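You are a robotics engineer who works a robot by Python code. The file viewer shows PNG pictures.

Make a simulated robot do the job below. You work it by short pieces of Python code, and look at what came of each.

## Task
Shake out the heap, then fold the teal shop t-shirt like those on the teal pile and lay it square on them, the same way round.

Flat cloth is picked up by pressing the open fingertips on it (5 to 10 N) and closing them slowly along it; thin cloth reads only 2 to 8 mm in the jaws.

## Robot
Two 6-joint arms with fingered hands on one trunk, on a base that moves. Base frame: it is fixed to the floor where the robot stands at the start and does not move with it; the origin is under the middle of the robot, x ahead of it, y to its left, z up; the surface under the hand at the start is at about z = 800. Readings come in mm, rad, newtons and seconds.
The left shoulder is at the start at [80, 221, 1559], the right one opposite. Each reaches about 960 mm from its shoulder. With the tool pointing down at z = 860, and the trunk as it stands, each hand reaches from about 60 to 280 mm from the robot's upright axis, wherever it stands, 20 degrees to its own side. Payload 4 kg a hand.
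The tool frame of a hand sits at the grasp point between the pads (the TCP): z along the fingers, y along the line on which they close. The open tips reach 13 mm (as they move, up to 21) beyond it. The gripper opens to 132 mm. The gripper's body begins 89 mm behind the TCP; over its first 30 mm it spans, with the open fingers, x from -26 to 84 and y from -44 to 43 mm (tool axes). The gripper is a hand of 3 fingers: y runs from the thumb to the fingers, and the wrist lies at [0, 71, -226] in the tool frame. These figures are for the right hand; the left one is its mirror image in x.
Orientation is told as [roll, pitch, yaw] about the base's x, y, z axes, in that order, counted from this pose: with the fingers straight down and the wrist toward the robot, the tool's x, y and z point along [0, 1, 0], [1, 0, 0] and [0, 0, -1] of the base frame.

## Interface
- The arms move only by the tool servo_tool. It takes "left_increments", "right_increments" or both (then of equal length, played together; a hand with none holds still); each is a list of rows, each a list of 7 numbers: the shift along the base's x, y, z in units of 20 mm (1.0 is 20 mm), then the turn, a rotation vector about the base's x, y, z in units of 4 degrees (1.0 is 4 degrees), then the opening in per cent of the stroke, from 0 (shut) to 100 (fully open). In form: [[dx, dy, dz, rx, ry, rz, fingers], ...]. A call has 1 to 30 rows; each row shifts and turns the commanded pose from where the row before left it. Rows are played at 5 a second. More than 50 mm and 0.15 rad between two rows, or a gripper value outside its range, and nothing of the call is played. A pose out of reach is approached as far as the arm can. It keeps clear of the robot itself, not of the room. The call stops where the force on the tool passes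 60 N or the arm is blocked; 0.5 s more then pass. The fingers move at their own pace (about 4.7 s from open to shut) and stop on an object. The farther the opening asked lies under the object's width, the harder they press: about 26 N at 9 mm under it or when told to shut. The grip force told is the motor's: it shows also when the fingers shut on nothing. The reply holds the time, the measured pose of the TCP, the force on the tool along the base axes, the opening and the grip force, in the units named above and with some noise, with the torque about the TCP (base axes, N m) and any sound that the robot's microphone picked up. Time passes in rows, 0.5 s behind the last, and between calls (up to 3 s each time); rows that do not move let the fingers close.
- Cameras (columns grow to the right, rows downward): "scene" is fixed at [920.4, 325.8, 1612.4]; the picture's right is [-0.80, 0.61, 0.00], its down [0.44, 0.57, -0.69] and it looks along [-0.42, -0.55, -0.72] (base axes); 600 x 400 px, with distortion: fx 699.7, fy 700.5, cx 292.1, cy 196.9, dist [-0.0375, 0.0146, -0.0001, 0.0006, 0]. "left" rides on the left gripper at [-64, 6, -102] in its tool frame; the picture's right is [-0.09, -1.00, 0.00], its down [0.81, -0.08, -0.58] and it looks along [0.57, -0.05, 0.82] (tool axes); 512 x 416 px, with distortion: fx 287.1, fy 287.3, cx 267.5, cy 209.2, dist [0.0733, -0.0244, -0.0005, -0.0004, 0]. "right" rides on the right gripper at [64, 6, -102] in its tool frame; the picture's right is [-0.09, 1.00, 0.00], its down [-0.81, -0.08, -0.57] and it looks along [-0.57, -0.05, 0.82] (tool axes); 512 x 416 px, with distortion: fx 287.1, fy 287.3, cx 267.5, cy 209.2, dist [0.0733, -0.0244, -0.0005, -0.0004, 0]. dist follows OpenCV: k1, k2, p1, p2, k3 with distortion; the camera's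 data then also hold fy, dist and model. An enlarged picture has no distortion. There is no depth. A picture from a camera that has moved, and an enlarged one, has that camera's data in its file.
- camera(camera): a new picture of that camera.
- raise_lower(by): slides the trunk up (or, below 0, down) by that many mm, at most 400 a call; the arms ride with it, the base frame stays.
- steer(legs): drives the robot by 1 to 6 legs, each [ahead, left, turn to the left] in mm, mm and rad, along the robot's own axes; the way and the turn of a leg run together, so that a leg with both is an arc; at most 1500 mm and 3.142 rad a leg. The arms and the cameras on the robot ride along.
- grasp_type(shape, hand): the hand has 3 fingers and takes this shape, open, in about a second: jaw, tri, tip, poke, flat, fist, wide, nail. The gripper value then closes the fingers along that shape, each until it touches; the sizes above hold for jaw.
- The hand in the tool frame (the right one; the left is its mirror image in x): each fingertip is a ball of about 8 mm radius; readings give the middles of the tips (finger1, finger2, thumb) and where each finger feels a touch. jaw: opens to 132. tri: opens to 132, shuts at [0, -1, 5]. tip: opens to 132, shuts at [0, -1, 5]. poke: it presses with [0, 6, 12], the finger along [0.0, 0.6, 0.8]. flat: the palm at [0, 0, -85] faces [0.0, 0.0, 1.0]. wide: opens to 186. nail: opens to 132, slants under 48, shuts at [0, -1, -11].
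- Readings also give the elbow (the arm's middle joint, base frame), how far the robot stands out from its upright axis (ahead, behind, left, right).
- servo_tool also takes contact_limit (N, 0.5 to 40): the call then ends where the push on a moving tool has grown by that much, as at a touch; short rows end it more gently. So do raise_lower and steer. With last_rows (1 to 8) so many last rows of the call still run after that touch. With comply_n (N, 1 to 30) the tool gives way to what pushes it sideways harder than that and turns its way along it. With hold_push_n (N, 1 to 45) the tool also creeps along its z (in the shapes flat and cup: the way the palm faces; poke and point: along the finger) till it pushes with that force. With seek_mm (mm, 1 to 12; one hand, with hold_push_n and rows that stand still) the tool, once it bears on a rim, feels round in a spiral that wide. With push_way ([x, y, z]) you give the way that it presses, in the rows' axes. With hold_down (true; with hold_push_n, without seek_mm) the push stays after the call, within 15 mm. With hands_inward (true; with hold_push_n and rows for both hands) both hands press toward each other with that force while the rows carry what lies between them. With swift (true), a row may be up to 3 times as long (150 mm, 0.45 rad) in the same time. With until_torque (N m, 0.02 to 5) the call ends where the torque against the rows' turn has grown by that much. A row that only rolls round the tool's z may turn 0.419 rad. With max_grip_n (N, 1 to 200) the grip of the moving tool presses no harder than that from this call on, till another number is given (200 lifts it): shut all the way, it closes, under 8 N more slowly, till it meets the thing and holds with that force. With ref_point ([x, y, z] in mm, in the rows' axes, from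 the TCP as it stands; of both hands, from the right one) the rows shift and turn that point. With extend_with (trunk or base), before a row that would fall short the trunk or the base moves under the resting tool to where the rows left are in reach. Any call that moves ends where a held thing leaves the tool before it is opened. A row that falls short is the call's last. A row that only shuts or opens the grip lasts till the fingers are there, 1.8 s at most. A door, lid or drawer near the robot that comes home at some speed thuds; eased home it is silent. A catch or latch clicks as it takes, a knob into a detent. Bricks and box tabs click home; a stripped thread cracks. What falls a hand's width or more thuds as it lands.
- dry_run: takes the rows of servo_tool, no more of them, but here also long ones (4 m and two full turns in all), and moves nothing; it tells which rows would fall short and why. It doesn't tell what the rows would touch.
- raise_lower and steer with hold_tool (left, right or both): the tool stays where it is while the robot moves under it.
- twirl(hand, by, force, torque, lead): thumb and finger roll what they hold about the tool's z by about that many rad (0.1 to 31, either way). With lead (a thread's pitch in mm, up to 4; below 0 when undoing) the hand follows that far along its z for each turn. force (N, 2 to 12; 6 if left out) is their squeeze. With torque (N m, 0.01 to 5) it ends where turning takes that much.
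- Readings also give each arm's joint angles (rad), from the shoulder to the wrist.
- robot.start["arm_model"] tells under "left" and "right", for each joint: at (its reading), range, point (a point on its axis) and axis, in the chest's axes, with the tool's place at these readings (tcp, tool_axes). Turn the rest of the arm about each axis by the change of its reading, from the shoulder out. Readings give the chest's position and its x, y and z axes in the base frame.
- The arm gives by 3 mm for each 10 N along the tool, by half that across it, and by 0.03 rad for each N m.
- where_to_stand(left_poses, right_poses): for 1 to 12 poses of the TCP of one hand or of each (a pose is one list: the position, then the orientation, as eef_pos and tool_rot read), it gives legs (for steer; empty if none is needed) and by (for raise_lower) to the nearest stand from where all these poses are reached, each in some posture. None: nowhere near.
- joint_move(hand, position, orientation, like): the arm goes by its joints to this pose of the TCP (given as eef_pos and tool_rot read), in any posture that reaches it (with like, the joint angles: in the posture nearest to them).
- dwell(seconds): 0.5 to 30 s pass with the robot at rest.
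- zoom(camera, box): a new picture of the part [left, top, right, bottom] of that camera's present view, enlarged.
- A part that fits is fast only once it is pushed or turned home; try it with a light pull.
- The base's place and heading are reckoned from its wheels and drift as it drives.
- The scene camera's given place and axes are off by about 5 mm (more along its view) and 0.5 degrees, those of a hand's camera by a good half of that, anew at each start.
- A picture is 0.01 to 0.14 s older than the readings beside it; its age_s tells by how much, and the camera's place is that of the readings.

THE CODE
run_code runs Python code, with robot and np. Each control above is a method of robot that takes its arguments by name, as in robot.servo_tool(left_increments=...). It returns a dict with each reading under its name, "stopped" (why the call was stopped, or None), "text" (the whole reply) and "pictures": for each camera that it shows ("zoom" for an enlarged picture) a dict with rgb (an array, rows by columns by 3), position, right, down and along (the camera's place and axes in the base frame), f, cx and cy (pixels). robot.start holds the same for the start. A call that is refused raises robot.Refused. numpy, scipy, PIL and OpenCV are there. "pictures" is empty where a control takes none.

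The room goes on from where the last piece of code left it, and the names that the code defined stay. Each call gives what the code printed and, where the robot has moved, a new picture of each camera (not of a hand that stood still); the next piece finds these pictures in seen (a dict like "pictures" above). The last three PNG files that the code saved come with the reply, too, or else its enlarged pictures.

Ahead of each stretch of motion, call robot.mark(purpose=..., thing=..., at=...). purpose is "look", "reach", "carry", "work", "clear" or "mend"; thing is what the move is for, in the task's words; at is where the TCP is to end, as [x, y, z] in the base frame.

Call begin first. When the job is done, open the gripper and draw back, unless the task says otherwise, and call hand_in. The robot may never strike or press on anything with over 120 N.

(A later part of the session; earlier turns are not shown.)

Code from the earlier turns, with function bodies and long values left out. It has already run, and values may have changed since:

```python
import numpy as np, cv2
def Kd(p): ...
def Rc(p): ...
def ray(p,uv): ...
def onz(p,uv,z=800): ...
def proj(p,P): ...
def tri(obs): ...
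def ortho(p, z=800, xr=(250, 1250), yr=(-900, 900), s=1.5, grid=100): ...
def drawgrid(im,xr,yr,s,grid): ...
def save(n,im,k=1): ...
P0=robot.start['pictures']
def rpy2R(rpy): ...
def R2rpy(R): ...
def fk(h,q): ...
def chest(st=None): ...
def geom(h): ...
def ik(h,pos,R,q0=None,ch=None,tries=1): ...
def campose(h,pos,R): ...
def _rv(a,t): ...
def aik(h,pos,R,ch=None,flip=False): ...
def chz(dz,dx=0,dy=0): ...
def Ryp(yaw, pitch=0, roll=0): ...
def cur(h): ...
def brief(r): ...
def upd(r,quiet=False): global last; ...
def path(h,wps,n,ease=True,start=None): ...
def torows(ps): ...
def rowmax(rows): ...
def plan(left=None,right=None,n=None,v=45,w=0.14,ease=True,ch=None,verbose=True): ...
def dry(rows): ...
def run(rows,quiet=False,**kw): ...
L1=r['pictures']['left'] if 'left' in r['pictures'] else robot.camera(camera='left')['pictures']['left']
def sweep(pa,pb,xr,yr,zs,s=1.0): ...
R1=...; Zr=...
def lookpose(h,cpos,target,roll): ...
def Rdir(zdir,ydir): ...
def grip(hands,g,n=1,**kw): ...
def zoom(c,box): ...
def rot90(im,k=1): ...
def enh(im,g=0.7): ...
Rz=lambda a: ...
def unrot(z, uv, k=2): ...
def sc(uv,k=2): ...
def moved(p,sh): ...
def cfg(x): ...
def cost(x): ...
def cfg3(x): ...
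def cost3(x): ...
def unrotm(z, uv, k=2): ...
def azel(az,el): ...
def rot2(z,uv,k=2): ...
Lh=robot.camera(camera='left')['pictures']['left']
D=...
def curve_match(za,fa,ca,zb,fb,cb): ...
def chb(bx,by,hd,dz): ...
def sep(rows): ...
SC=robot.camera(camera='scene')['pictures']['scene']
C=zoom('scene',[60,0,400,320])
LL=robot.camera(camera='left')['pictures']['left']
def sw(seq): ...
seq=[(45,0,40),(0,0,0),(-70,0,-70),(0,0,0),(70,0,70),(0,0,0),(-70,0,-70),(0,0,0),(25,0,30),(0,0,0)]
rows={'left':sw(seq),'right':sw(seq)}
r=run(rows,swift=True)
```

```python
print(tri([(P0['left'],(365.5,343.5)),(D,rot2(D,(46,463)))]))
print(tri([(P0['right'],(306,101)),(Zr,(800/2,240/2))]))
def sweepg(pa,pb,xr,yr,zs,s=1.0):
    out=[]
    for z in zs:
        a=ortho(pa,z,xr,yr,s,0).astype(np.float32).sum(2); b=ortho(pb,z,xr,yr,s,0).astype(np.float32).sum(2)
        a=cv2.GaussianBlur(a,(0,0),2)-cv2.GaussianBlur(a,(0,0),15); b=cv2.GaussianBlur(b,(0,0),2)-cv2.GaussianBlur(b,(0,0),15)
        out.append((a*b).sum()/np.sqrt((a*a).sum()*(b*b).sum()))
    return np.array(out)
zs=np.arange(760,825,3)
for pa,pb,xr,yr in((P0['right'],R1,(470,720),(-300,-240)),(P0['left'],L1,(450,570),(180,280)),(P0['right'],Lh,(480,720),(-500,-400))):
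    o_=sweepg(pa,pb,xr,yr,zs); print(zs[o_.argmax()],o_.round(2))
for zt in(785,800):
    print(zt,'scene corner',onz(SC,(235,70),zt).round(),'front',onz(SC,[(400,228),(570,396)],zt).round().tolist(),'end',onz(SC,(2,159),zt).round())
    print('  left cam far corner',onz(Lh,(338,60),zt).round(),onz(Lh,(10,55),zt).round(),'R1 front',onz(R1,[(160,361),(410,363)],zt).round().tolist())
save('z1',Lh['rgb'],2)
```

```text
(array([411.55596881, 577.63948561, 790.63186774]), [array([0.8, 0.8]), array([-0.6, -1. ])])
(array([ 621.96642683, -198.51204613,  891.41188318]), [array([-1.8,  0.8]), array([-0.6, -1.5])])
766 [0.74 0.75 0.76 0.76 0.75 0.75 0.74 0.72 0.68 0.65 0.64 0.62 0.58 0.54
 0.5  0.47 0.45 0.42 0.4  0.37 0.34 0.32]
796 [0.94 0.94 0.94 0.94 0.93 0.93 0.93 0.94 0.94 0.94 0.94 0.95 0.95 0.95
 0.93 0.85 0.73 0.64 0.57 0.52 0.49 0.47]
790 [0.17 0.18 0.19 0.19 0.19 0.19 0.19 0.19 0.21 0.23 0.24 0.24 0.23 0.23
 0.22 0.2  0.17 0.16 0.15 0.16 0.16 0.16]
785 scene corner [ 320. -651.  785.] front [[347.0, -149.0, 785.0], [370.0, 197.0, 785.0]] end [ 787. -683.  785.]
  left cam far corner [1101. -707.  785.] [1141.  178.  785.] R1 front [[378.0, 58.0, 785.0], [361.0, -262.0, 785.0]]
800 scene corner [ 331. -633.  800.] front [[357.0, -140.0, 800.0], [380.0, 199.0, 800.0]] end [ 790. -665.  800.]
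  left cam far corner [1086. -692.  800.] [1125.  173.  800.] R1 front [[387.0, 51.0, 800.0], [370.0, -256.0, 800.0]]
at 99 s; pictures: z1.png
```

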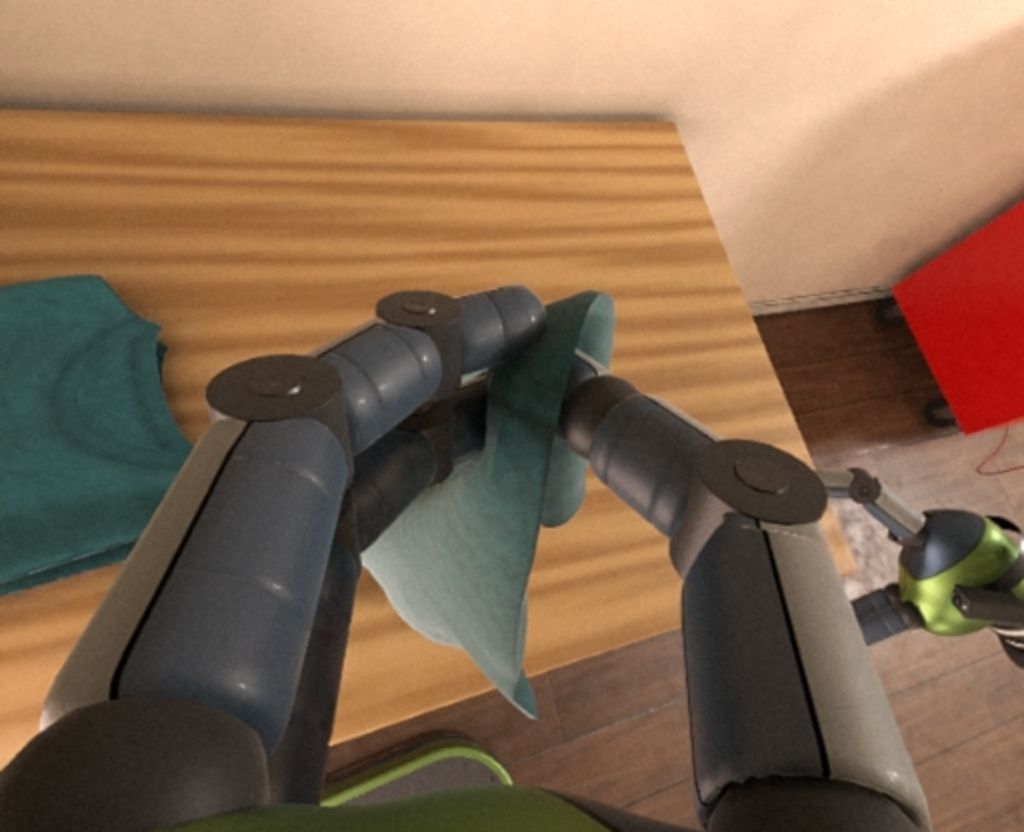

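```python
ch=chb(-190,-225,0,0)
for z_,x_,pt in((1400,330,-0.9),(1400,345,-0.8),(1250,335,-0.6),(1100,410,-0.3)):
    print(z_,x_,pt,[round(float(aik(h,[x_,y,z_],Ryp(sg*2.55,pt),ch)[0]),2) for h,y,sg in(('left',-105,1),('right',-497,-1))])
for dz in(-80,-120,-160):
  ch=chb(300,-225,0,dz)
  for pt in(0,-0.15,-0.3):
    print(dz,pt,[round(float(aik(h,[990,y,812],Ryp(sg*2.55,pt),ch)[0]),2) for h,y,sg in(('left',-105,1),('right',-497,-1))])
robot.mark(purpose='carry',thing='the t-shirt (to the front edge of the table, to lay it face down)',at=[435,-622,1577])
r=robot.steer(legs=[[-190,-224,0.002]]); upd(r)
```

```text
1400 330 -0.9 [-0.1, -0.08]
1400 345 -0.8 [-0.05, -0.02]
1250 335 -0.6 [0.12, 0.14]
1100 410 -0.3 [0.37, 0.68]
-80 0 [0.09, 0.06]
-80 -0.15 [0.27, 0.24]
-80 -0.3 [0.39, 0.36]
-120 0 [0.33, 0.3]
-120 -0.15 [0.53, 0.49]
-120 -0.3 [0.66, 0.63]
-160 0 [0.48, 0.53]
-160 -0.15 [0.53, 0.73]
-160 -0.3 [0.61, 0.88]
t 101.8 stopped None
  left [437.7, -222.7, 1575.7] [-0.646, 0.679, 2.271] F [2.9, 0.0, 0.0] w 0.0 gf 25.9
  right [439.9, -615.1, 1577.5] [0.646, 0.679, -2.257] F [1.6, 1.0, 0.8] w 0.0 gf 25.5
  base [-186.3, -222.9, 0.008] chest [-182.8, -223.3, 1558.6]
at 102 s; pictures: scene, right, left
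```

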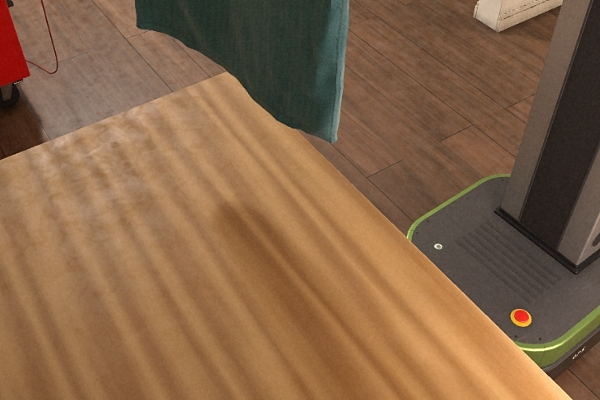

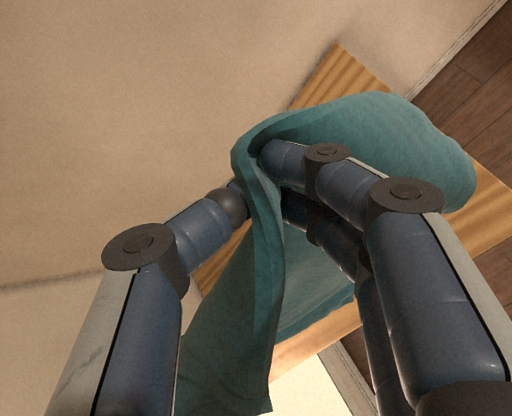

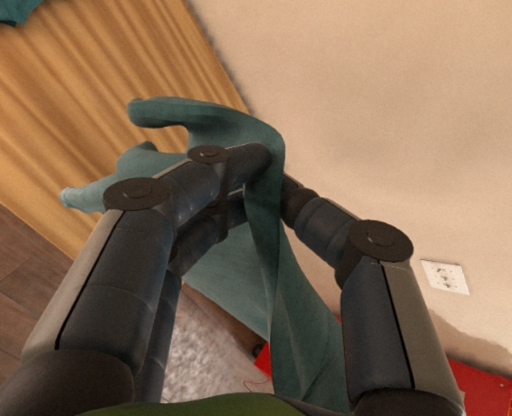

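```python
for z_,x_ in((1450,330),(1400,320),(1330,320),(1250,320)):
  for yw in(2.2,2.5,2.7):
    print(z_,x_,yw,[(pt,[round(float(aik(h,[x_,y,z_],Ryp(sg*yw,pt))[0]),2) for h,y,sg in(('left',-105,1),('right',-497,-1))]) for pt in(0,-0.3,-0.5,-0.7,-1.0)])
SC=robot.camera(camera='scene')['pictures']['scene']
print(tri([(SC,(335,141)),(seen['left'],(64,198))]))
v=ray(SC,(138,27))[0]; o_=SC['position']; print(o_+v*((960-o_[2])/v[2]))
```

```text
1450 330 2.2 [(0, [-0.32, -0.36]), (-0.3, [-0.2, -0.2]), (-0.5, [-0.08, -0.06]), (-0.7, [-0.03, 0.02]), (-1.0, [-0.14, -0.08])]
1450 330 2.5 [(0, [-0.32, -0.34]), (-0.3, [-0.17, -0.16]), (-0.5, [-0.01, 0.01]), (-0.7, [-0.06, -0.03]), (-1.0, [-0.15, -0.12])]
1450 330 2.7 [(0, [-0.33, -0.35]), (-0.3, [-0.15, -0.15]), (-0.5, [0.03, 0.03]), (-0.7, [-0.07, -0.06]), (-1.0, [-0.14, -0.14])]
1400 320 2.2 [(0, [-0.27, -0.32]), (-0.3, [-0.12, -0.14]), (-0.5, [0.03, 0.01]), (-0.7, [-0.07, -0.01]), (-1.0, [-0.14, -0.08])]
1400 320 2.5 [(0, [-0.25, -0.29]), (-0.3, [-0.06, -0.08]), (-0.5, [0.0, 0.02]), (-0.7, [-0.09, -0.06]), (-1.0, [-0.13, -0.11])]
1400 320 2.7 [(0, [-0.25, -0.28]), (-0.3, [-0.04, -0.06]), (-0.5, [-0.01, -0.01]), (-0.7, [-0.09, -0.09]), (-1.0, [-0.13, -0.12])]
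1330 320 2.2 [(0, [-0.13, -0.22]), (-0.3, [0.07, -0.02]), (-0.5, [0.04, 0.09]), (-0.7, [-0.03, 0.02]), (-1.0, [-0.05, 0.01])]
1330 320 2.5 [(0, [-0.09, -0.16]), (-0.3, [0.12, 0.08]), (-0.5, [0.02, 0.04]), (-0.7, [-0.04, -0.01]), (-1.0, [-0.03, -0.01])]
1330 320 2.7 [(0, [-0.08, -0.13]), (-0.3, [0.05, 0.11]), (-0.5, [0.01, 0.01]), (-0.7, [-0.04, -0.04]), (-1.0, [-0.02, -0.02])]
1250 320 2.2 [(0, [0.05, -0.07]), (-0.3, [0.2, 0.16]), (-0.5, [0.12, 0.16]), (-0.7, [0.08, 0.12]), (-1.0, [0.11, 0.15])]
1250 320 2.5 [(0, [0.12, 0.02]), (-0.3, [0.17, 0.19]), (-0.5, [0.1, 0.12]), (-0.7, [0.07, 0.1]), (-1.0, [0.13, 0.15])]
1250 320 2.7 [(0, [0.0, 0.07]), (-0.3, [0.07, 0.16]), (-0.5, [0.09, 0.1]), (-0.7, [0.08, 0.08]), (-1.0, [0.09, 0.15])]
(array([ 439.73761744, -223.27919768,  967.39271246]), [array([-6.6, -1.5]), array([-6.2, -0.4])])
[ 509.05903187 -645.77712831  960.        ]
at 105 s; pictures: none, as the robot has not moved
```

```python
robot.mark(purpose='carry',thing='the t-shirt (hang it over the front edge of the table)',at=[330,-497,1130])
r=robot.steer(legs=[[-115,3,-0.006]]); upd(r)
pl,Rl=cur('left'); pr_,Rr_=cur('right')
rows=plan(left=[([305,-150,1470],Ryp(2.5,-0.8),0,0.3),([295,-107,1300],Ryp(2.55,-0.55),0,0.62),([345,-105,1130],Ryp(2.55,-0.3),0,1)],
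          right=[([285,-541,1470],Ryp(-2.5,-0.8),0,0.3),([272,-498,1300],Ryp(-2.55,-0.55),0,0.62),([340,-497,1130],Ryp(-2.55,-0.3),0,1)],v=36,w=0.1)
print(sep(rows))
rr=robot.dry_run(**{h+'_increments':rows[h] for h in rows}); print(rr['text'])
if 'every row' in rr['text']: r=run(rows)
```

```text
t 109.7 stopped stopped in leg 1: the robot was blocked (the scanner: something stands in the base's way); the commanded pose is now the measured one
  left [359.2, -224.3, 1576.5] [-0.647, 0.679, 2.265] F [2.6, 0.4, -0.4] w 0.0 gf 25.7
  right [360.4, -616.9, 1577.6] [0.646, 0.681, -2.26] F [0.7, 0.6, 1.5] w 0.0 gf 25.8
  base [-265.4, -222.3, -0.0] chest [-260.7, -222.3, 1558.6]
   stops so far: 1 | stopped in leg 1: the robot was blocked (the scanner: something stands in the base's way); the commanded pose is now the measured one
left n 19 max [34.52  0.05] min margin 0.09 at 6 end 0.35
right n 19 max [34.56  0.05] min margin 0.06 at 7 end 0.64
[392. 392. 392. 392. 392. 392. 391. 391. 391. 391. 392. 392. 392. 392.
 392. 392. 392. 392. 392.]
every row is in reach
left fingertips at the last pose, as now bent (base frame): [[345.0, -94.0, 1129.0], [332.0, -113.0, 1123.0], [345.0, -108.0, 1130.0]]
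right fingertips at the last pose, as now bent (base frame): [[340.0, -510.0, 1128.0], [327.0, -491.0, 1122.0], [342.0, -494.0, 1129.0]]
t 115.2 stopped None
  left [340.8, -106.2, 1132.7] [-0.173, 0.251, 2.529] F [0.7, 0.0, -1.1] w 0.0 gf 25.9
  right [335.0, -498.1, 1131.4] [0.175, 0.25, -2.527] F [0.0, 1.8, 0.0] w 0.0 gf 26.5
  base [-265.5, -222.3, -0.0] chest [-262.3, -220.5, 1558.6]
   left joints allow a turn about the tool's z of: [1.396, -0.175] | right joints allow a turn about the tool's z of: [0.524, -1.047] | stops so far: 1
at 115 s; pictures: scene, right, left
```

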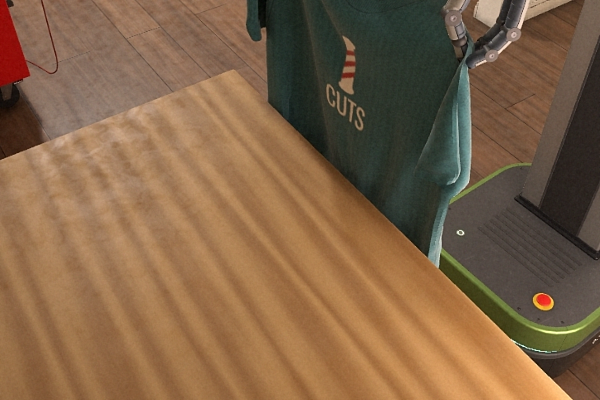

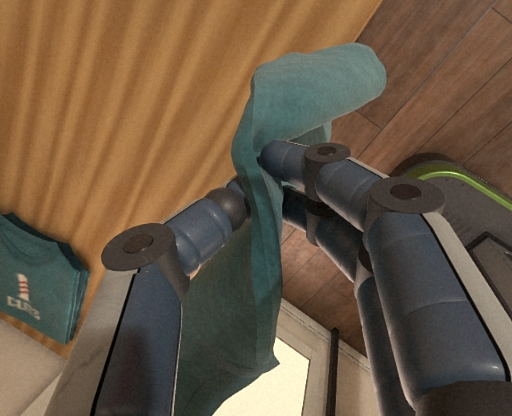

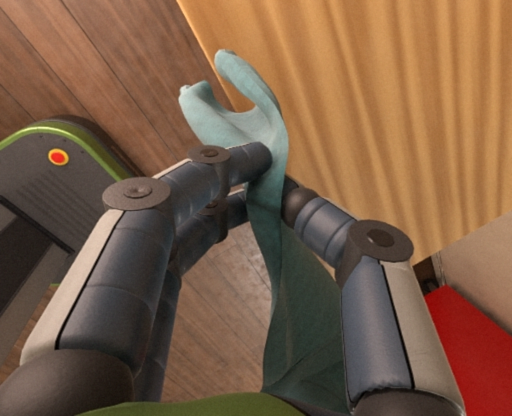

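```python
robot.mark(purpose='carry',thing='the t-shirt (draw it face down onto the table)',at=[860,-498,1000])
r=robot.raise_lower(by=-135); upd(r)
if not r['stopped']:
    r=robot.steer(legs=[[525,0,0]]); upd(r)
```

```text
t 117.8 stopped None
  left [340.7, -106.2, 997.9] [-0.173, 0.251, 2.529] F [0.5, 0.0, -1.4] w 0.0 gf 25.6
  right [334.9, -497.8, 997.2] [0.175, 0.248, -2.527] F [-0.5, 1.1, -0.2] w 0.0 gf 26.2
  base [-265.5, -222.3, -0.0] chest [-262.3, -220.3, 1423.8]
   stops so far: 1
t 121.2 stopped None
  left [841.6, -105.0, 996.6] [-0.171, 0.25, 2.527] F [0.9, 0.3, -0.7] w 0.0 gf 26.1
  right [835.0, -496.7, 996.0] [0.173, 0.246, -2.531] F [-0.1, 0.9, -0.3] w 0.0 gf 26.1
  base [230.6, -221.4, -0.002] chest [240.5, -217.7, 1423.7]
   stops so far: 1
at 121 s; pictures: scene, right, left
```

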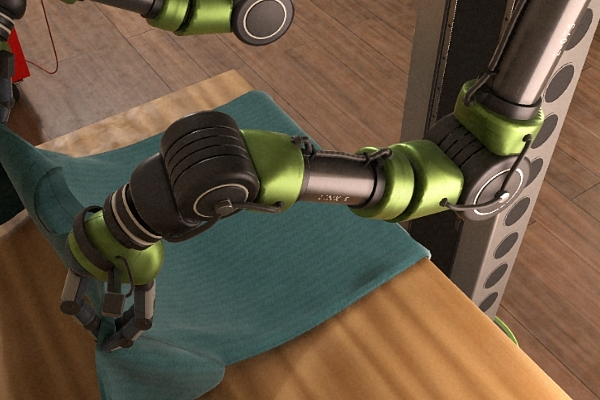

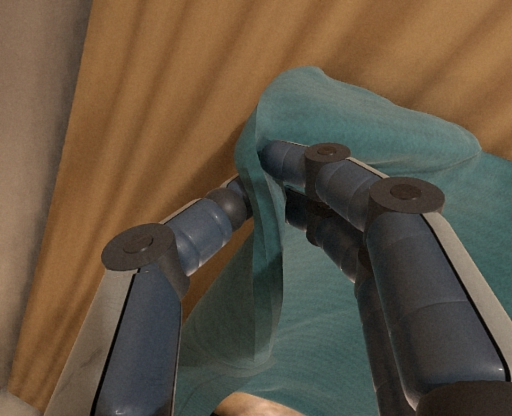

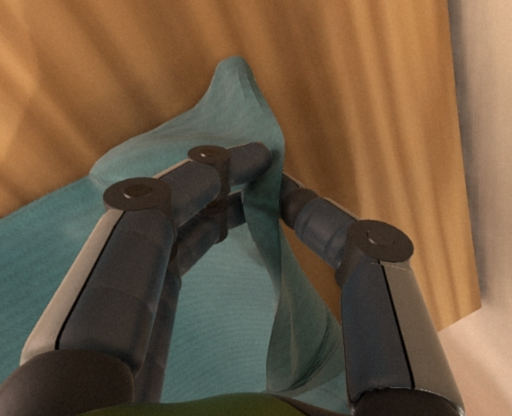

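```python
SC=robot.camera(camera='scene')['pictures']['scene']
C=zoom('scene',[340,200,470,290]); save('z1',C['rgb'],2)
C2=zoom('scene',[200,60,330,150]); save('z2',C2['rgb'],2)
LL=robot.camera(camera='left')['pictures']['left']; RRp=robot.camera(camera='right')['pictures']['right']
xr,yr=(250,1200),(-800,300)
save('z3',np.hstack([ortho(LL,793,xr,yr,1.6),ortho(RRp,793,xr,yr,1.6)]))
```

```text
at 123 s; pictures: z1.png, z2.png, z3.png
```

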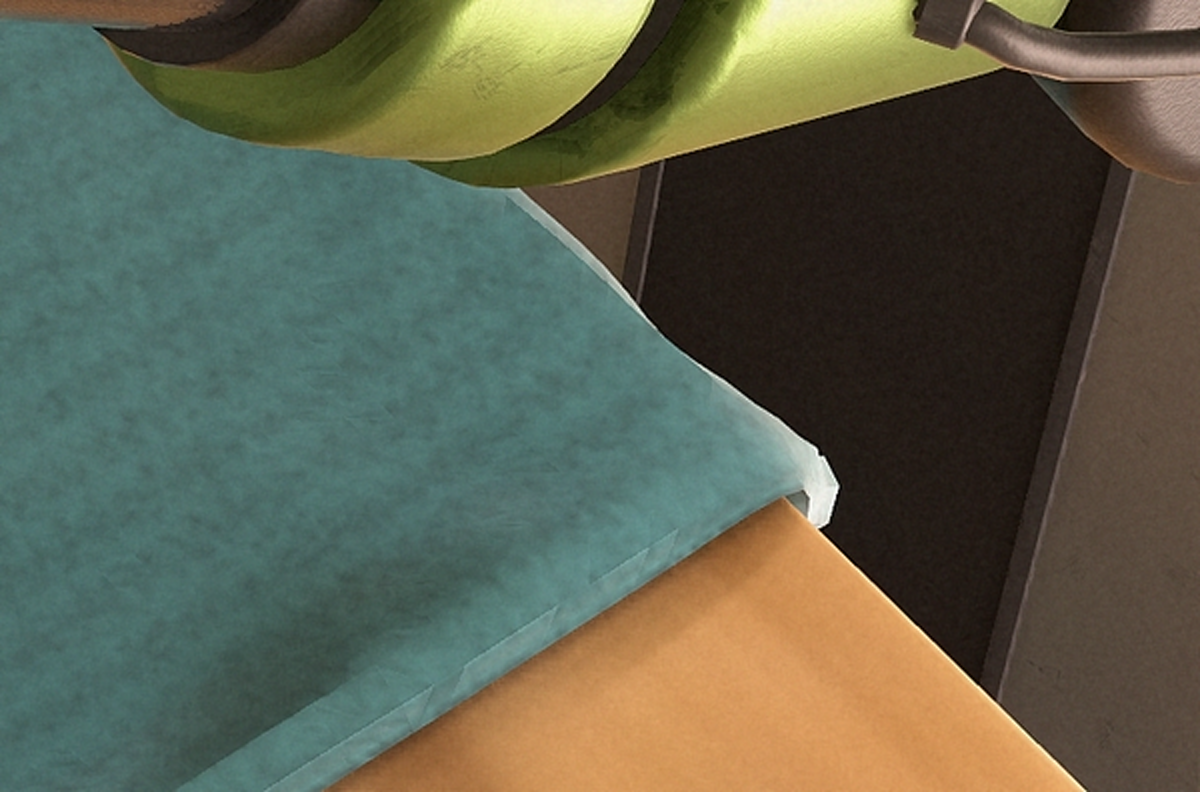

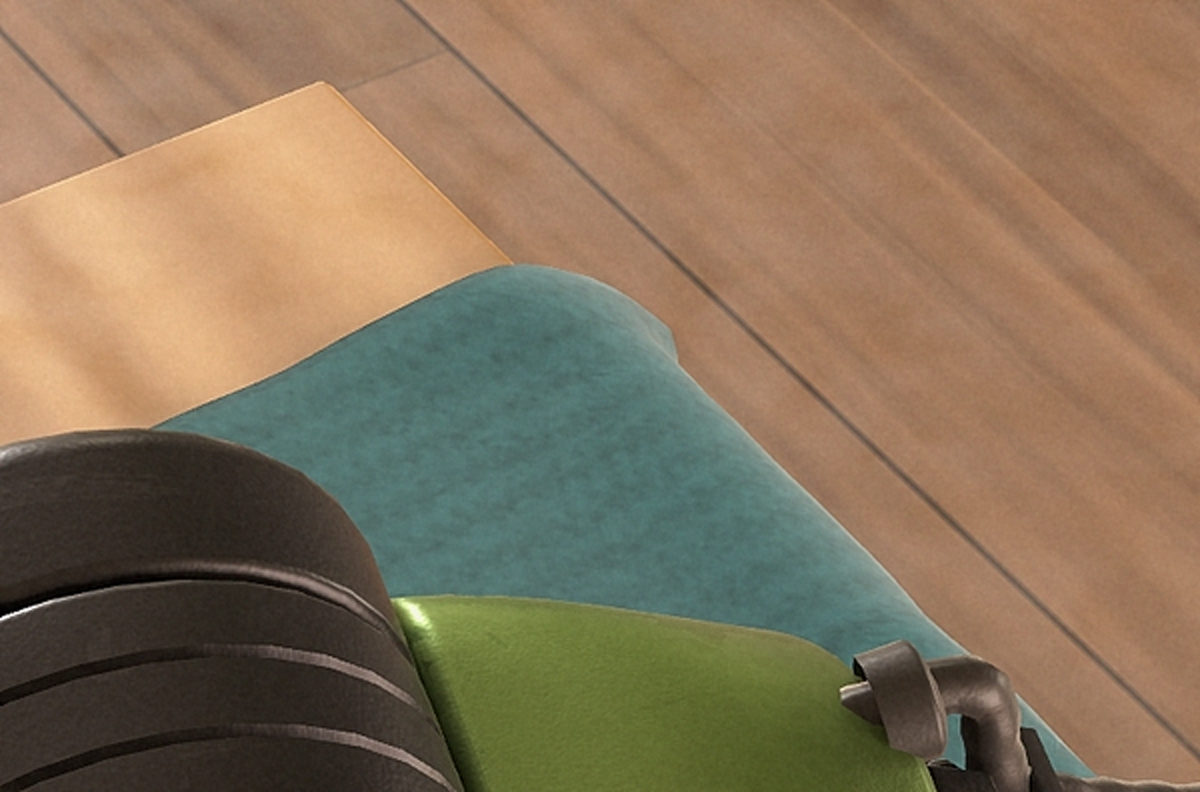

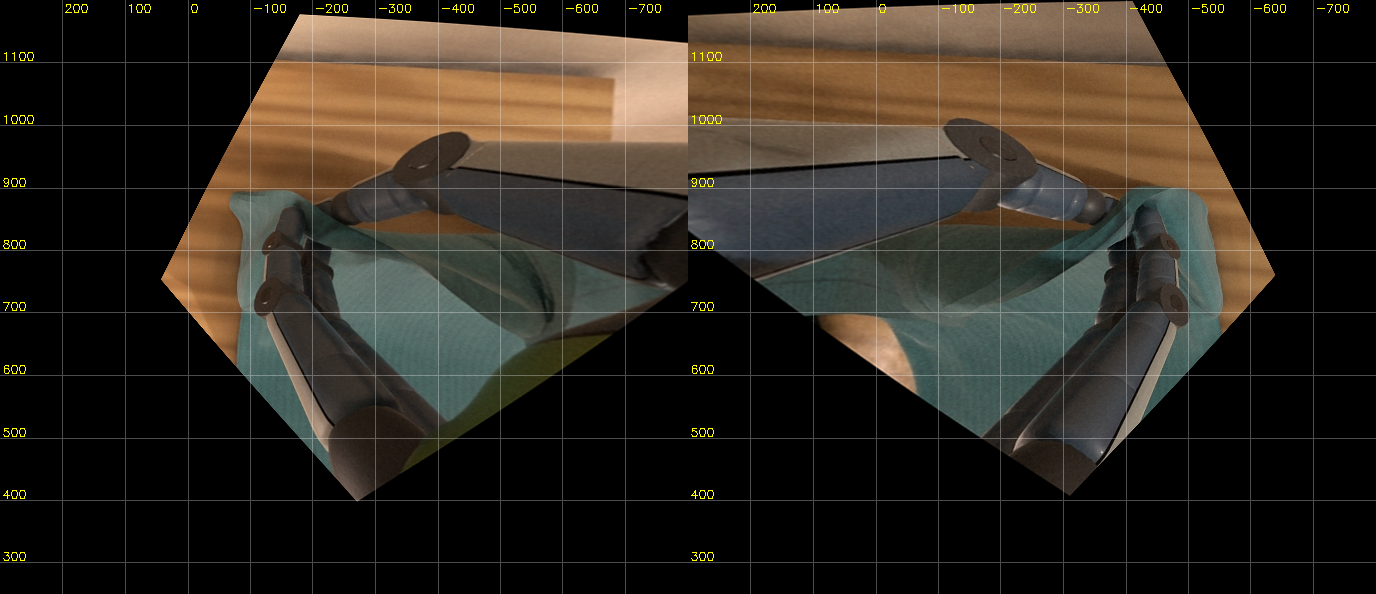

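```python
def onsphere(p,uv,c,rad):
    v=ray(p,uv)[0]; o_=p['position']; b=(o_-c)@v; d=b*b-((o_-c)@(o_-c)-rad*rad); return o_+v*(-b+np.sqrt(max(d,0)))
print(onsphere(LL,(230,58),cur('left')[0],165).round(),onsphere(LL,(90,172),cur('left')[0],200).round())
print(onsphere(RRp,(310,68),cur('right')[0],165).round(),onsphere(RRp,(480,145),cur('right')[0],200).round())
for dz in(0,-40):
  ch=chest(); ch=(ch[0]+[0,0,dz],ch[1])
  for pt in(-0.1,-0.3,-0.45):
    for rl in(0,0.3):
      print(dz,pt,rl,[round(float(aik(h,[x,y,808],Ryp(sg*2.6,pt,sg*rl),ch)[0]),2) for h,x,y,sg in(('left',990,-105,1),('right',970,-497,-1))])
```

```text
[875. -66. 840.] [725. -80. 836.]
[ 862. -532.  837.] [ 718. -552.  843.]
0 -0.1 0 [0.01, 0.15]
0 -0.1 0.3 [-0.08, 0.21]
0 -0.3 0 [0.23, 0.36]
0 -0.3 0.3 [0.16, 0.43]
0 -0.45 0 [0.32, 0.44]
0 -0.45 0.3 [0.26, 0.51]
-40 -0.1 0 [0.23, 0.36]
-40 -0.1 0.3 [0.13, 0.43]
-40 -0.3 0 [0.47, 0.59]
-40 -0.3 0.3 [0.34, 0.66]
-40 -0.45 0 [0.57, 0.69]
-40 -0.45 0.3 [0.4, 0.77]
at 123 s; pictures: none, as the robot has not moved
```

```python
rows=plan(left=[([915,-105,915],Ryp(2.6,-0.3,0.3),0,0.5),([988,-105,826],Ryp(2.6,-0.3,0.25),0,1)],
          right=[([900,-497,915],Ryp(-2.6,-0.3,-0.3),0,0.5),([968,-497,826],Ryp(-2.6,-0.3,-0.25),0,1)],n=12)
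print(sep(rows))
rr=robot.dry_run(**{h+'_increments':rows[h] for h in rows}); print(rr['text'])
if 'every row' in rr['text']:
    robot.mark(purpose='carry',thing='the t-shirt (lay the shoulders down)',at=[968,-497,826])
    r=run(rows)
```

```text
left n 12 max [23.25  0.06] min margin 0.3 at 11 end 0.3
right n 12 max [22.74  0.06] min margin 0.55 at 11 end 0.55
[392. 392. 392. 392. 392. 392. 392. 392. 392. 392. 393. 393.]
every row is in reach
left fingertips at the last pose, as now bent (base frame): [[991.0, -92.0, 826.0], [978.0, -110.0, 817.0], [991.0, -106.0, 824.0]]
right fingertips at the last pose, as now bent (base frame): [[971.0, -510.0, 826.0], [959.0, -492.0, 815.0], [974.0, -494.0, 823.0]]
t 125.7 stopped None
  left [985.9, -104.6, 827.2] [-0.375, 0.119, 2.539] F [0.9, 0.8, 0.7] w 0.0 gf 25.8
  right [966.0, -496.9, 827.1] [0.373, 0.119, -2.541] F [0.4, 1.1, -0.1] w 0.0 gf 26.2
  base [230.1, -221.4, -0.002] chest [237.5, -217.8, 1423.7]
   left joints allow a turn about the tool's z of: [1.047, -0.175] | right joints allow a turn about the tool's z of: [0.349, -1.571] | stops so far: 1
at 126 s; pictures: scene, right, left
```

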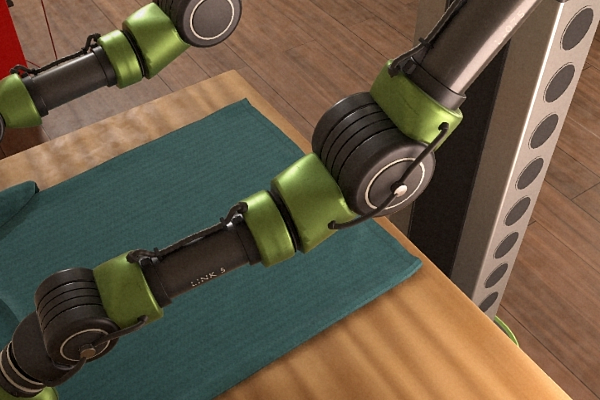

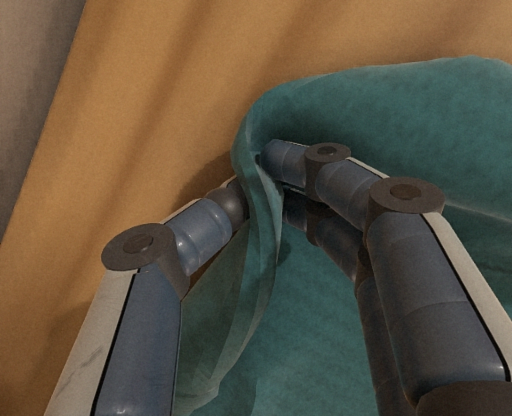

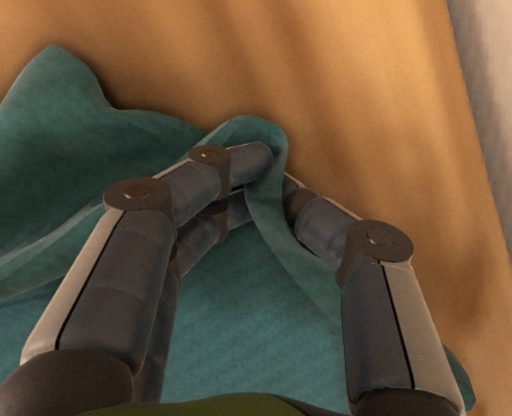

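```python
robot.mark(purpose='clear',thing="the t-shirt's shoulders",at=[880,-540,1120])
r=grip(['left','right'],40,1,quiet=True)
pl,Rl=cur('left'); pr_,Rr_=cur('right')
rows=plan(left=[(pl+[-5,0,50],Rl,50,0.25),([890,-50,1120],Ryp(2.4,-0.5,0.1),100,1)],
          right=[(pr_+[-5,0,50],Rr_,50,0.25),([880,-550,1120],Ryp(-2.4,-0.5,-0.1),100,1)],v=36)
rr=robot.dry_run(**{h+'_increments':rows[h] for h in rows}); print(rr['text'])
if 'every row' in rr['text']: r=run(rows)
```

```text
left n 15 max [3.389e+01 3.000e-02] min margin 0.32 at 0 end 0.53
right n 15 max [3.325e+01 3.000e-02] min margin 0.54 at 14 end 0.54
every row is in reach
left fingertips at the last pose, as now bent (base frame): [[878.0, -17.0, 1111.0], [863.0, -34.0, 1101.0], [915.0, -75.0, 1127.0]]
right fingertips at the last pose, as now bent (base frame): [[868.0, -583.0, 1111.0], [854.0, -566.0, 1101.0], [906.0, -525.0, 1127.0]]
t 130.7 stopped None
  left [889.8, -50.4, 1119.8] [-0.422, 0.288, 2.312] F [1.7, 0.2, -0.9] w 132.0 gf 0.0
  right [880.1, -549.8, 1120.2] [0.421, 0.288, -2.311] F [1.4, 1.2, -0.4] w 132.0 gf 0.1
  base [230.1, -221.4, -0.002] chest [237.0, -217.8, 1423.7]
   left joints allow a turn about the tool's z of: [1.047, -0.524] | right joints allow a turn about the tool's z of: [0.698, -0.873] | stops so far: 1
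at 131 s; pictures: scene, right, left
```

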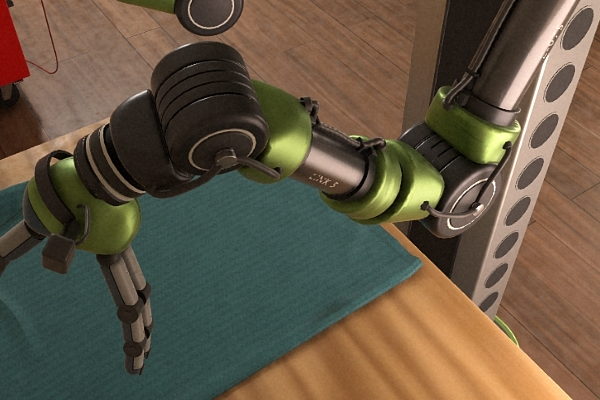

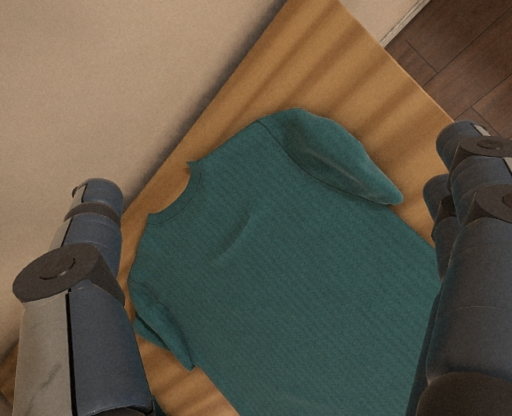

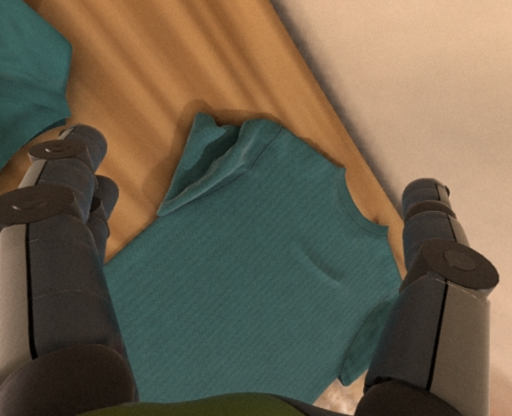

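```python
SC=robot.camera(camera='scene')['pictures']['scene']
LL=robot.camera(camera='left')['pictures']['left']; RRp=robot.camera(camera='right')['pictures']['right']
xr,yr=(300,1150),(-750,200)
save('z1',ortho(LL,796,xr,yr,1.0,50)); save('z2',ortho(RRp,796,xr,yr,1.0,50)); save('z3',ortho(SC,796,xr,yr,1.0,50))
```

```text
at 131 s; pictures: z1.png, z2.png, z3.png
```

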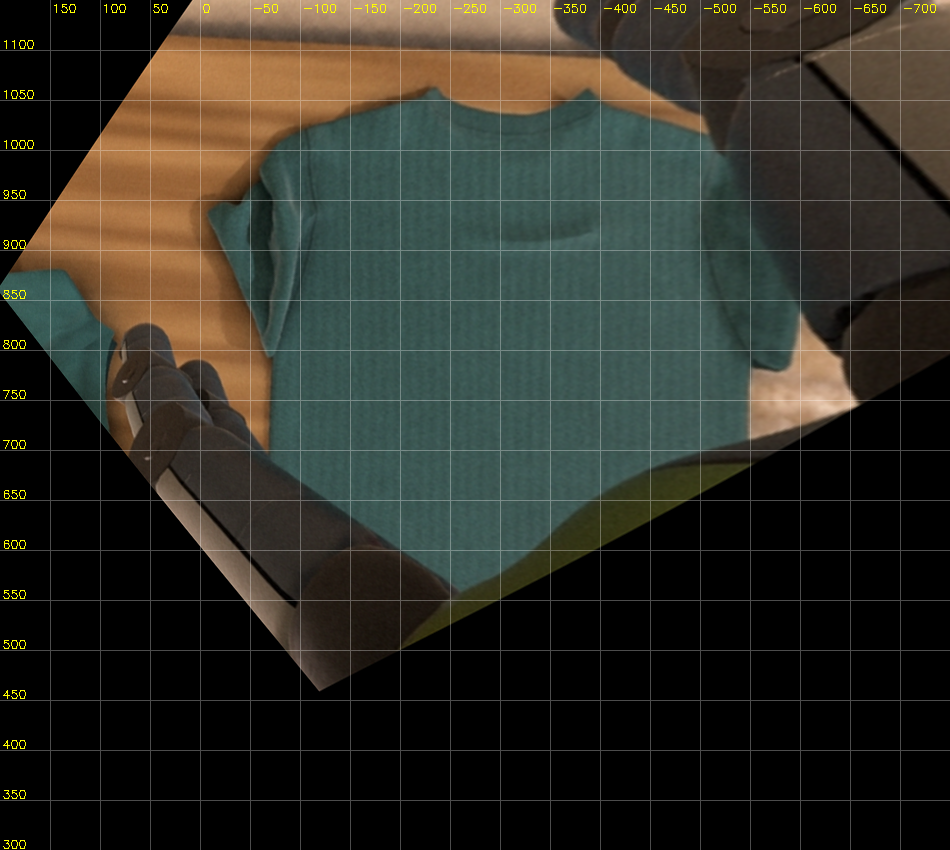

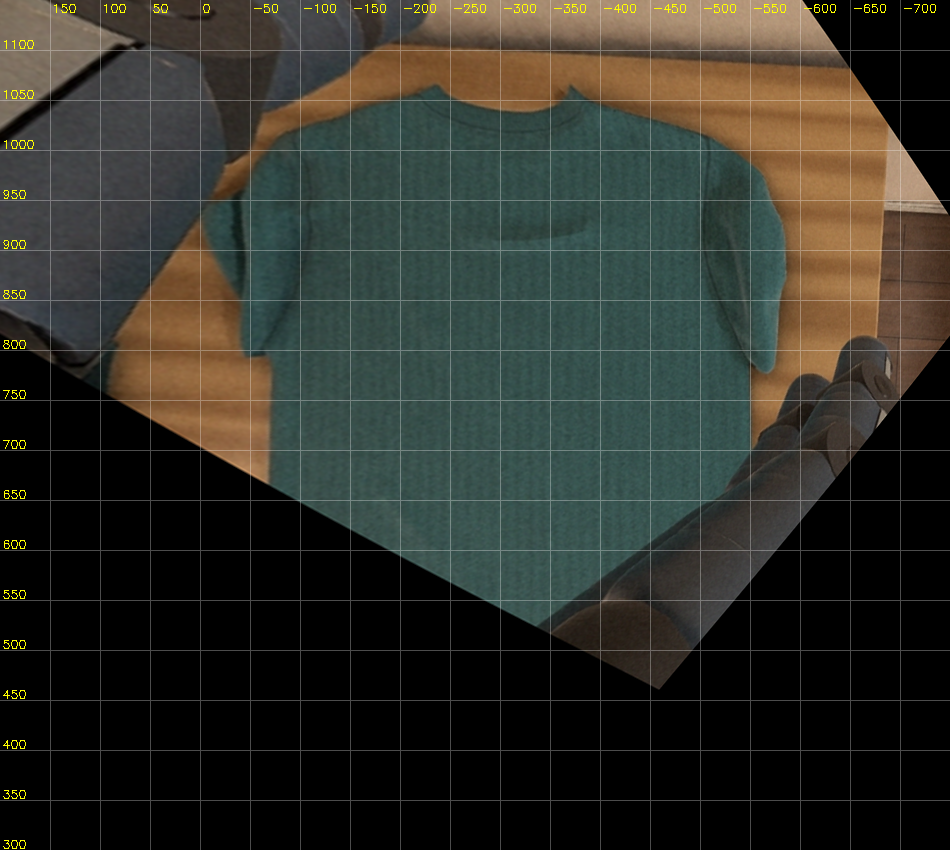

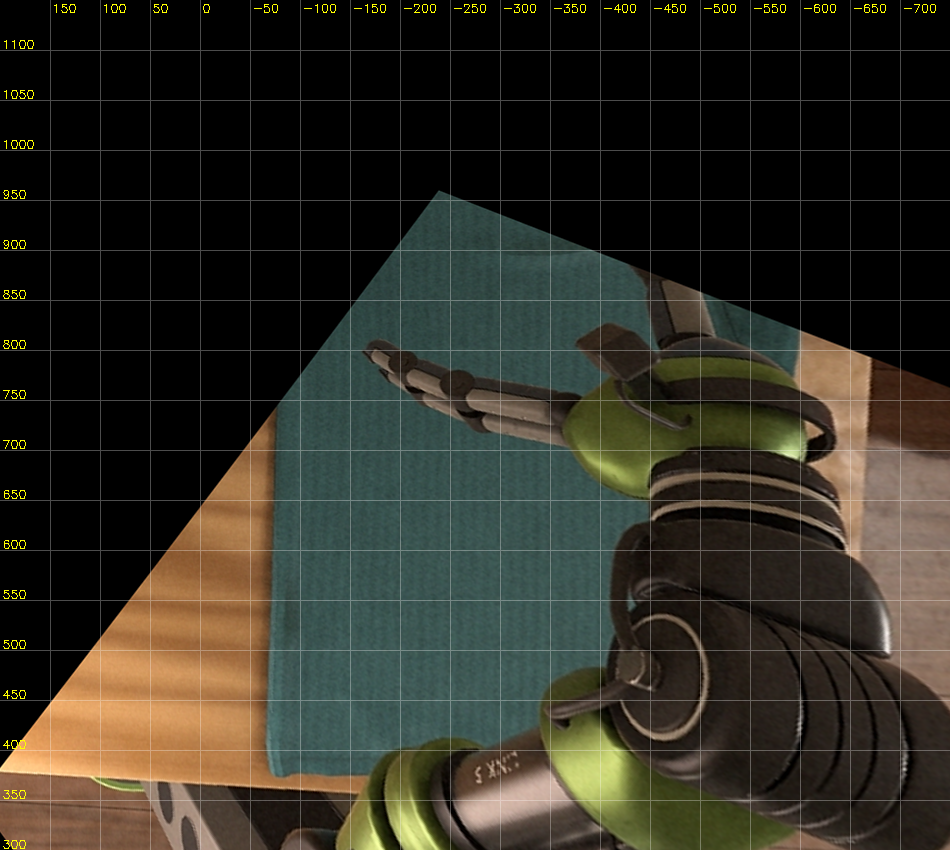

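```python
A=zoom('left',[140,90,310,228]); B=zoom('right',[245,90,415,228])
A2=zoom('right',[110,270,230,385]); B2=zoom('left',[315,285,420,395])
save('z1',enh(A['rgb'],1),2); save('z2',enh(B['rgb'],1),2); save('z3',np.hstack([enh(A2['rgb'],1),enh(B2['rgb'],1)]),1.4)
```

```text
at 131 s; pictures: z1.png, z2.png, z3.png
```

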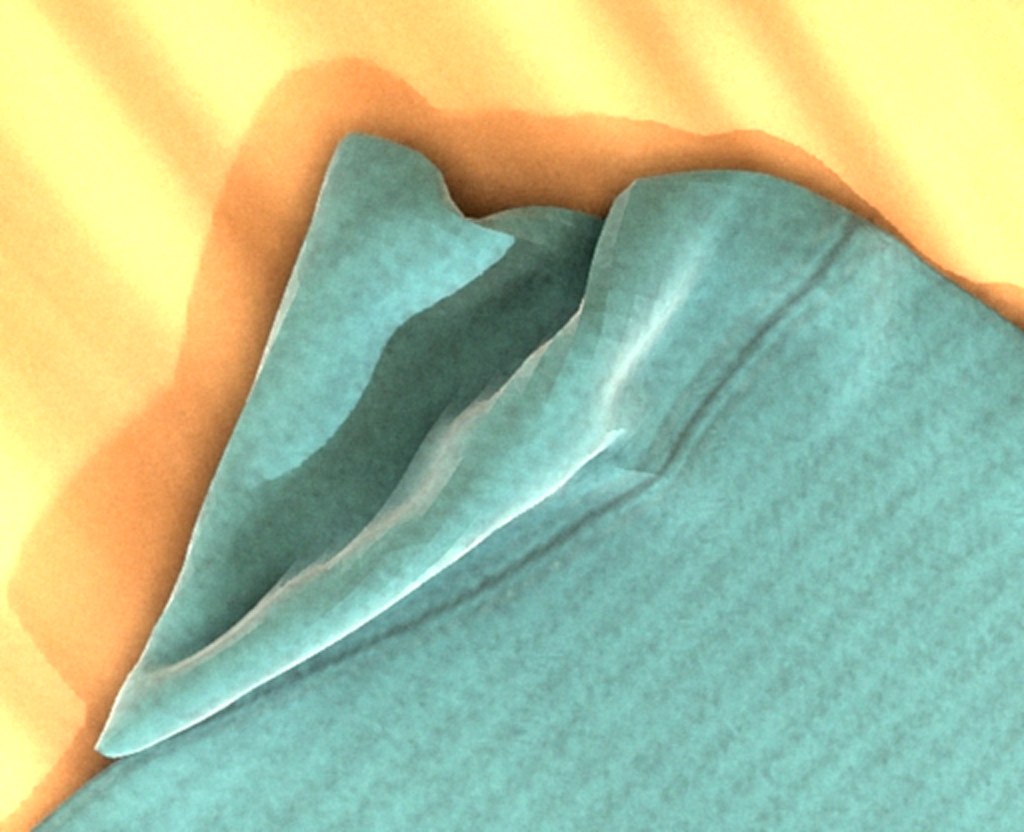

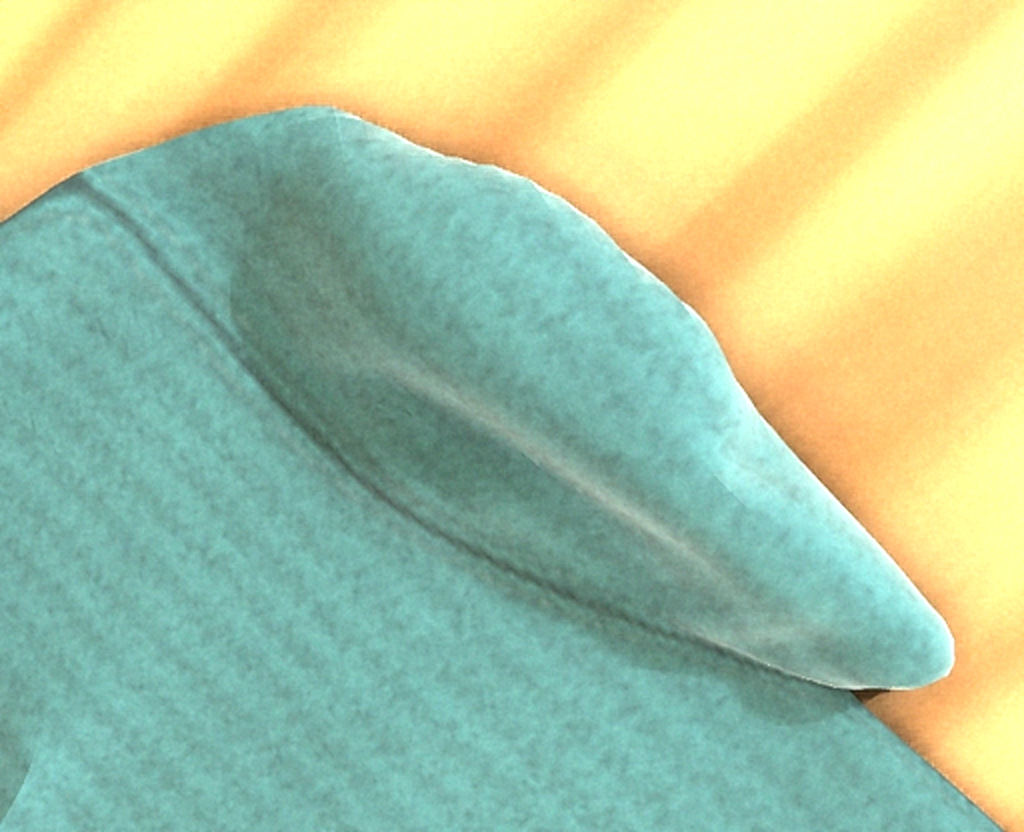

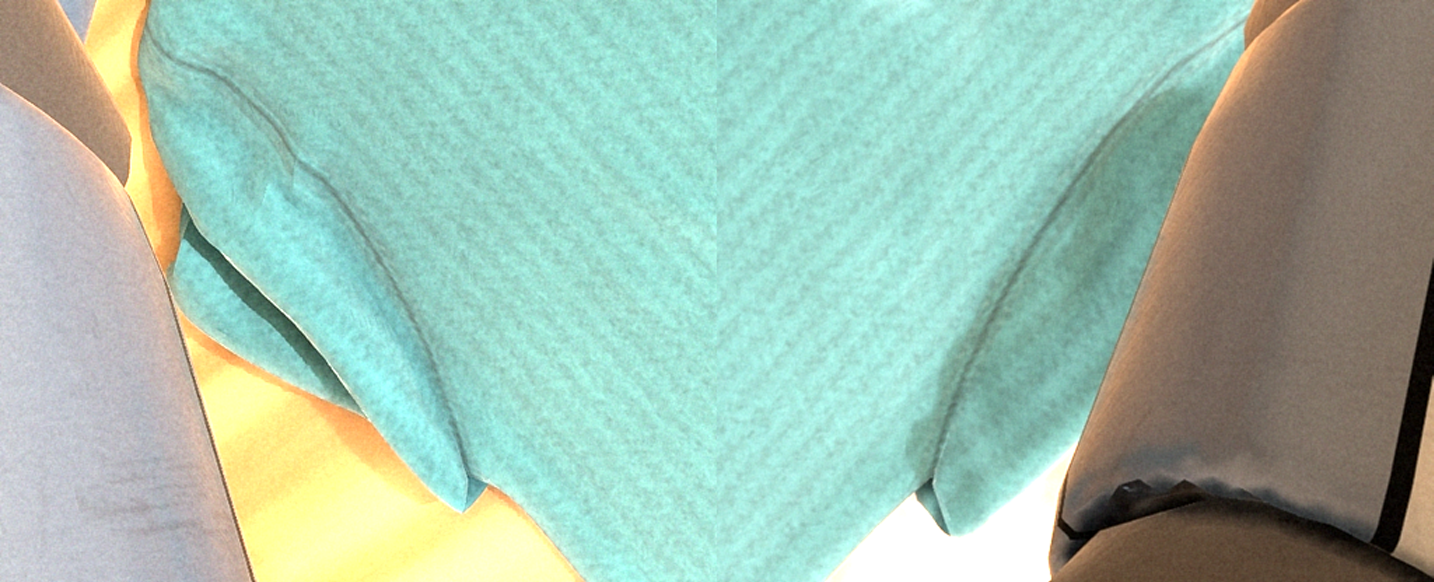

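```python
c0=chest()
for dz in(-30,-60,-90):
    ch=(c0[0]+[0,0,dz],c0[1])
    print(dz,'Lpinch',[round(float(aik('left',[915,-30,803],Ryp(yw,0),ch)[0]),2) for yw in(1.57,1.94,-1.2)],
      'Lend',[(pt,rl,round(float(aik('left',[929,-355,822],Ryp(1.4,pt,rl),ch)[0]),2)) for pt,rl in((0,0),(-0.3,0),(-0.45,0),(-0.3,-0.3))],
      'Rpinch',[round(float(aik('right',[412,-78,803],Ryp(yw,0),ch)[0]),2) for yw in(-1.57,-1.4)],
      'Rend',[round(float(aik('right',[412,-250,820],Ryp(yw,0),ch)[0]),2) for yw in(-1.57,-1.4)])
    print('   R side: Rpinch',[round(float(aik('right',[890,-570,810],Ryp(yw,0),ch)[0]),2) for yw in(-1.57,1.57)],'Rend',[round(float(aik('right',[890,-300,825],Ryp(yw,0),ch)[0]),2) for yw in(-1.57,1.57)],
      'Lpinch',[round(float(aik('left',[405,-540,803],Ryp(yw,0),ch)[0]),2) for yw in(1.57,1.4,1.3)],'Lend',[round(float(aik('left',[405,-365,820],Ryp(yw,0),ch)[0]),2) for yw in(1.57,1.4)])
```

```text
-30 Lpinch [0.12, 0.34, -0.16] Lend [(0, 0, -0.56), (-0.3, 0, -0.06), (-0.45, 0, 0.14), (-0.3, -0.3, 0.01)] Rpinch [0.25, 0.47] Rend [0.32, 0.34]
   R side: Rpinch [0.08, 0.34] Rend [0.41, 0.13] Lpinch [0.1, 0.33, 0.46] Lend [0.2, 0.42]
-60 Lpinch [0.27, 0.49, -0.02] Lend [(0, 0, -0.43), (-0.3, 0, 0.09), (-0.45, 0, 0.29), (-0.3, -0.3, 0.17)] Rpinch [0.23, 0.43] Rend [0.24, 0.25]
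   R side: Rpinch [0.22, 0.5] Rend [0.48, 0.26] Lpinch [0.09, 0.3, 0.42] Lend [0.18, 0.38]
-90 Lpinch [0.39, 0.57, 0.12] Lend [(0, 0, -0.31), (-0.3, 0, 0.22), (-0.45, 0, 0.43), (-0.3, -0.3, 0.31)] Rpinch [0.2, 0.4] Rend [0.15, 0.16]
   R side: Rpinch [0.22, 0.43] Rend [0.41, 0.18] Lpinch [0.07, 0.28, 0.39] Lend [0.16, 0.35]
at 131 s; pictures: none, as the robot has not moved
```

```python
robot.mark(purpose='reach',thing="the t-shirt's left sleeve and hem corner",at=[412,-80,900])
r=robot.raise_lower(by=-60); upd(r,True)
rows=plan(left=[([915,-30,895],Ryp(1.94,0),28)],right=[([620,-330,1010],Ryp(-1.9,-0.2),60,0.5),([412,-82,895],Ryp(-1.4,0),26,1)],v=45,w=0.12)
rr=robot.dry_run(**{h+'_increments':rows[h] for h in rows}); print(rr['text'])
if 'every row' in rr['text']: r=run(rows)
```

```text
left n 18 max [10.54  0.04] min margin 0.44 at 15 end 0.44
right n 18 max [43.85  0.07] min margin -0.01 at 9 end 0.34
right hand would fall short: row 10, 11 (row 10: joint 3 at its end (1 is at the shoulder); short by 43.0 mm and 0.07 rad; the last pose is in reach with the trunk moved by 50.0 mm; with extend_with the robot looks for a place from which the rows are in reach)
left fingertips at the last pose, as now bent (base frame): [[900.0, 44.0, 888.0], [878.0, 35.0, 889.0], [943.0, -100.0, 890.0]]
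right fingertips at the last pose, as now bent (base frame): [[437.0, -152.0, 888.0], [413.0, -156.0, 889.0], [399.0, -7.0, 891.0]]
at 132 s; pictures: scene, right, left
```

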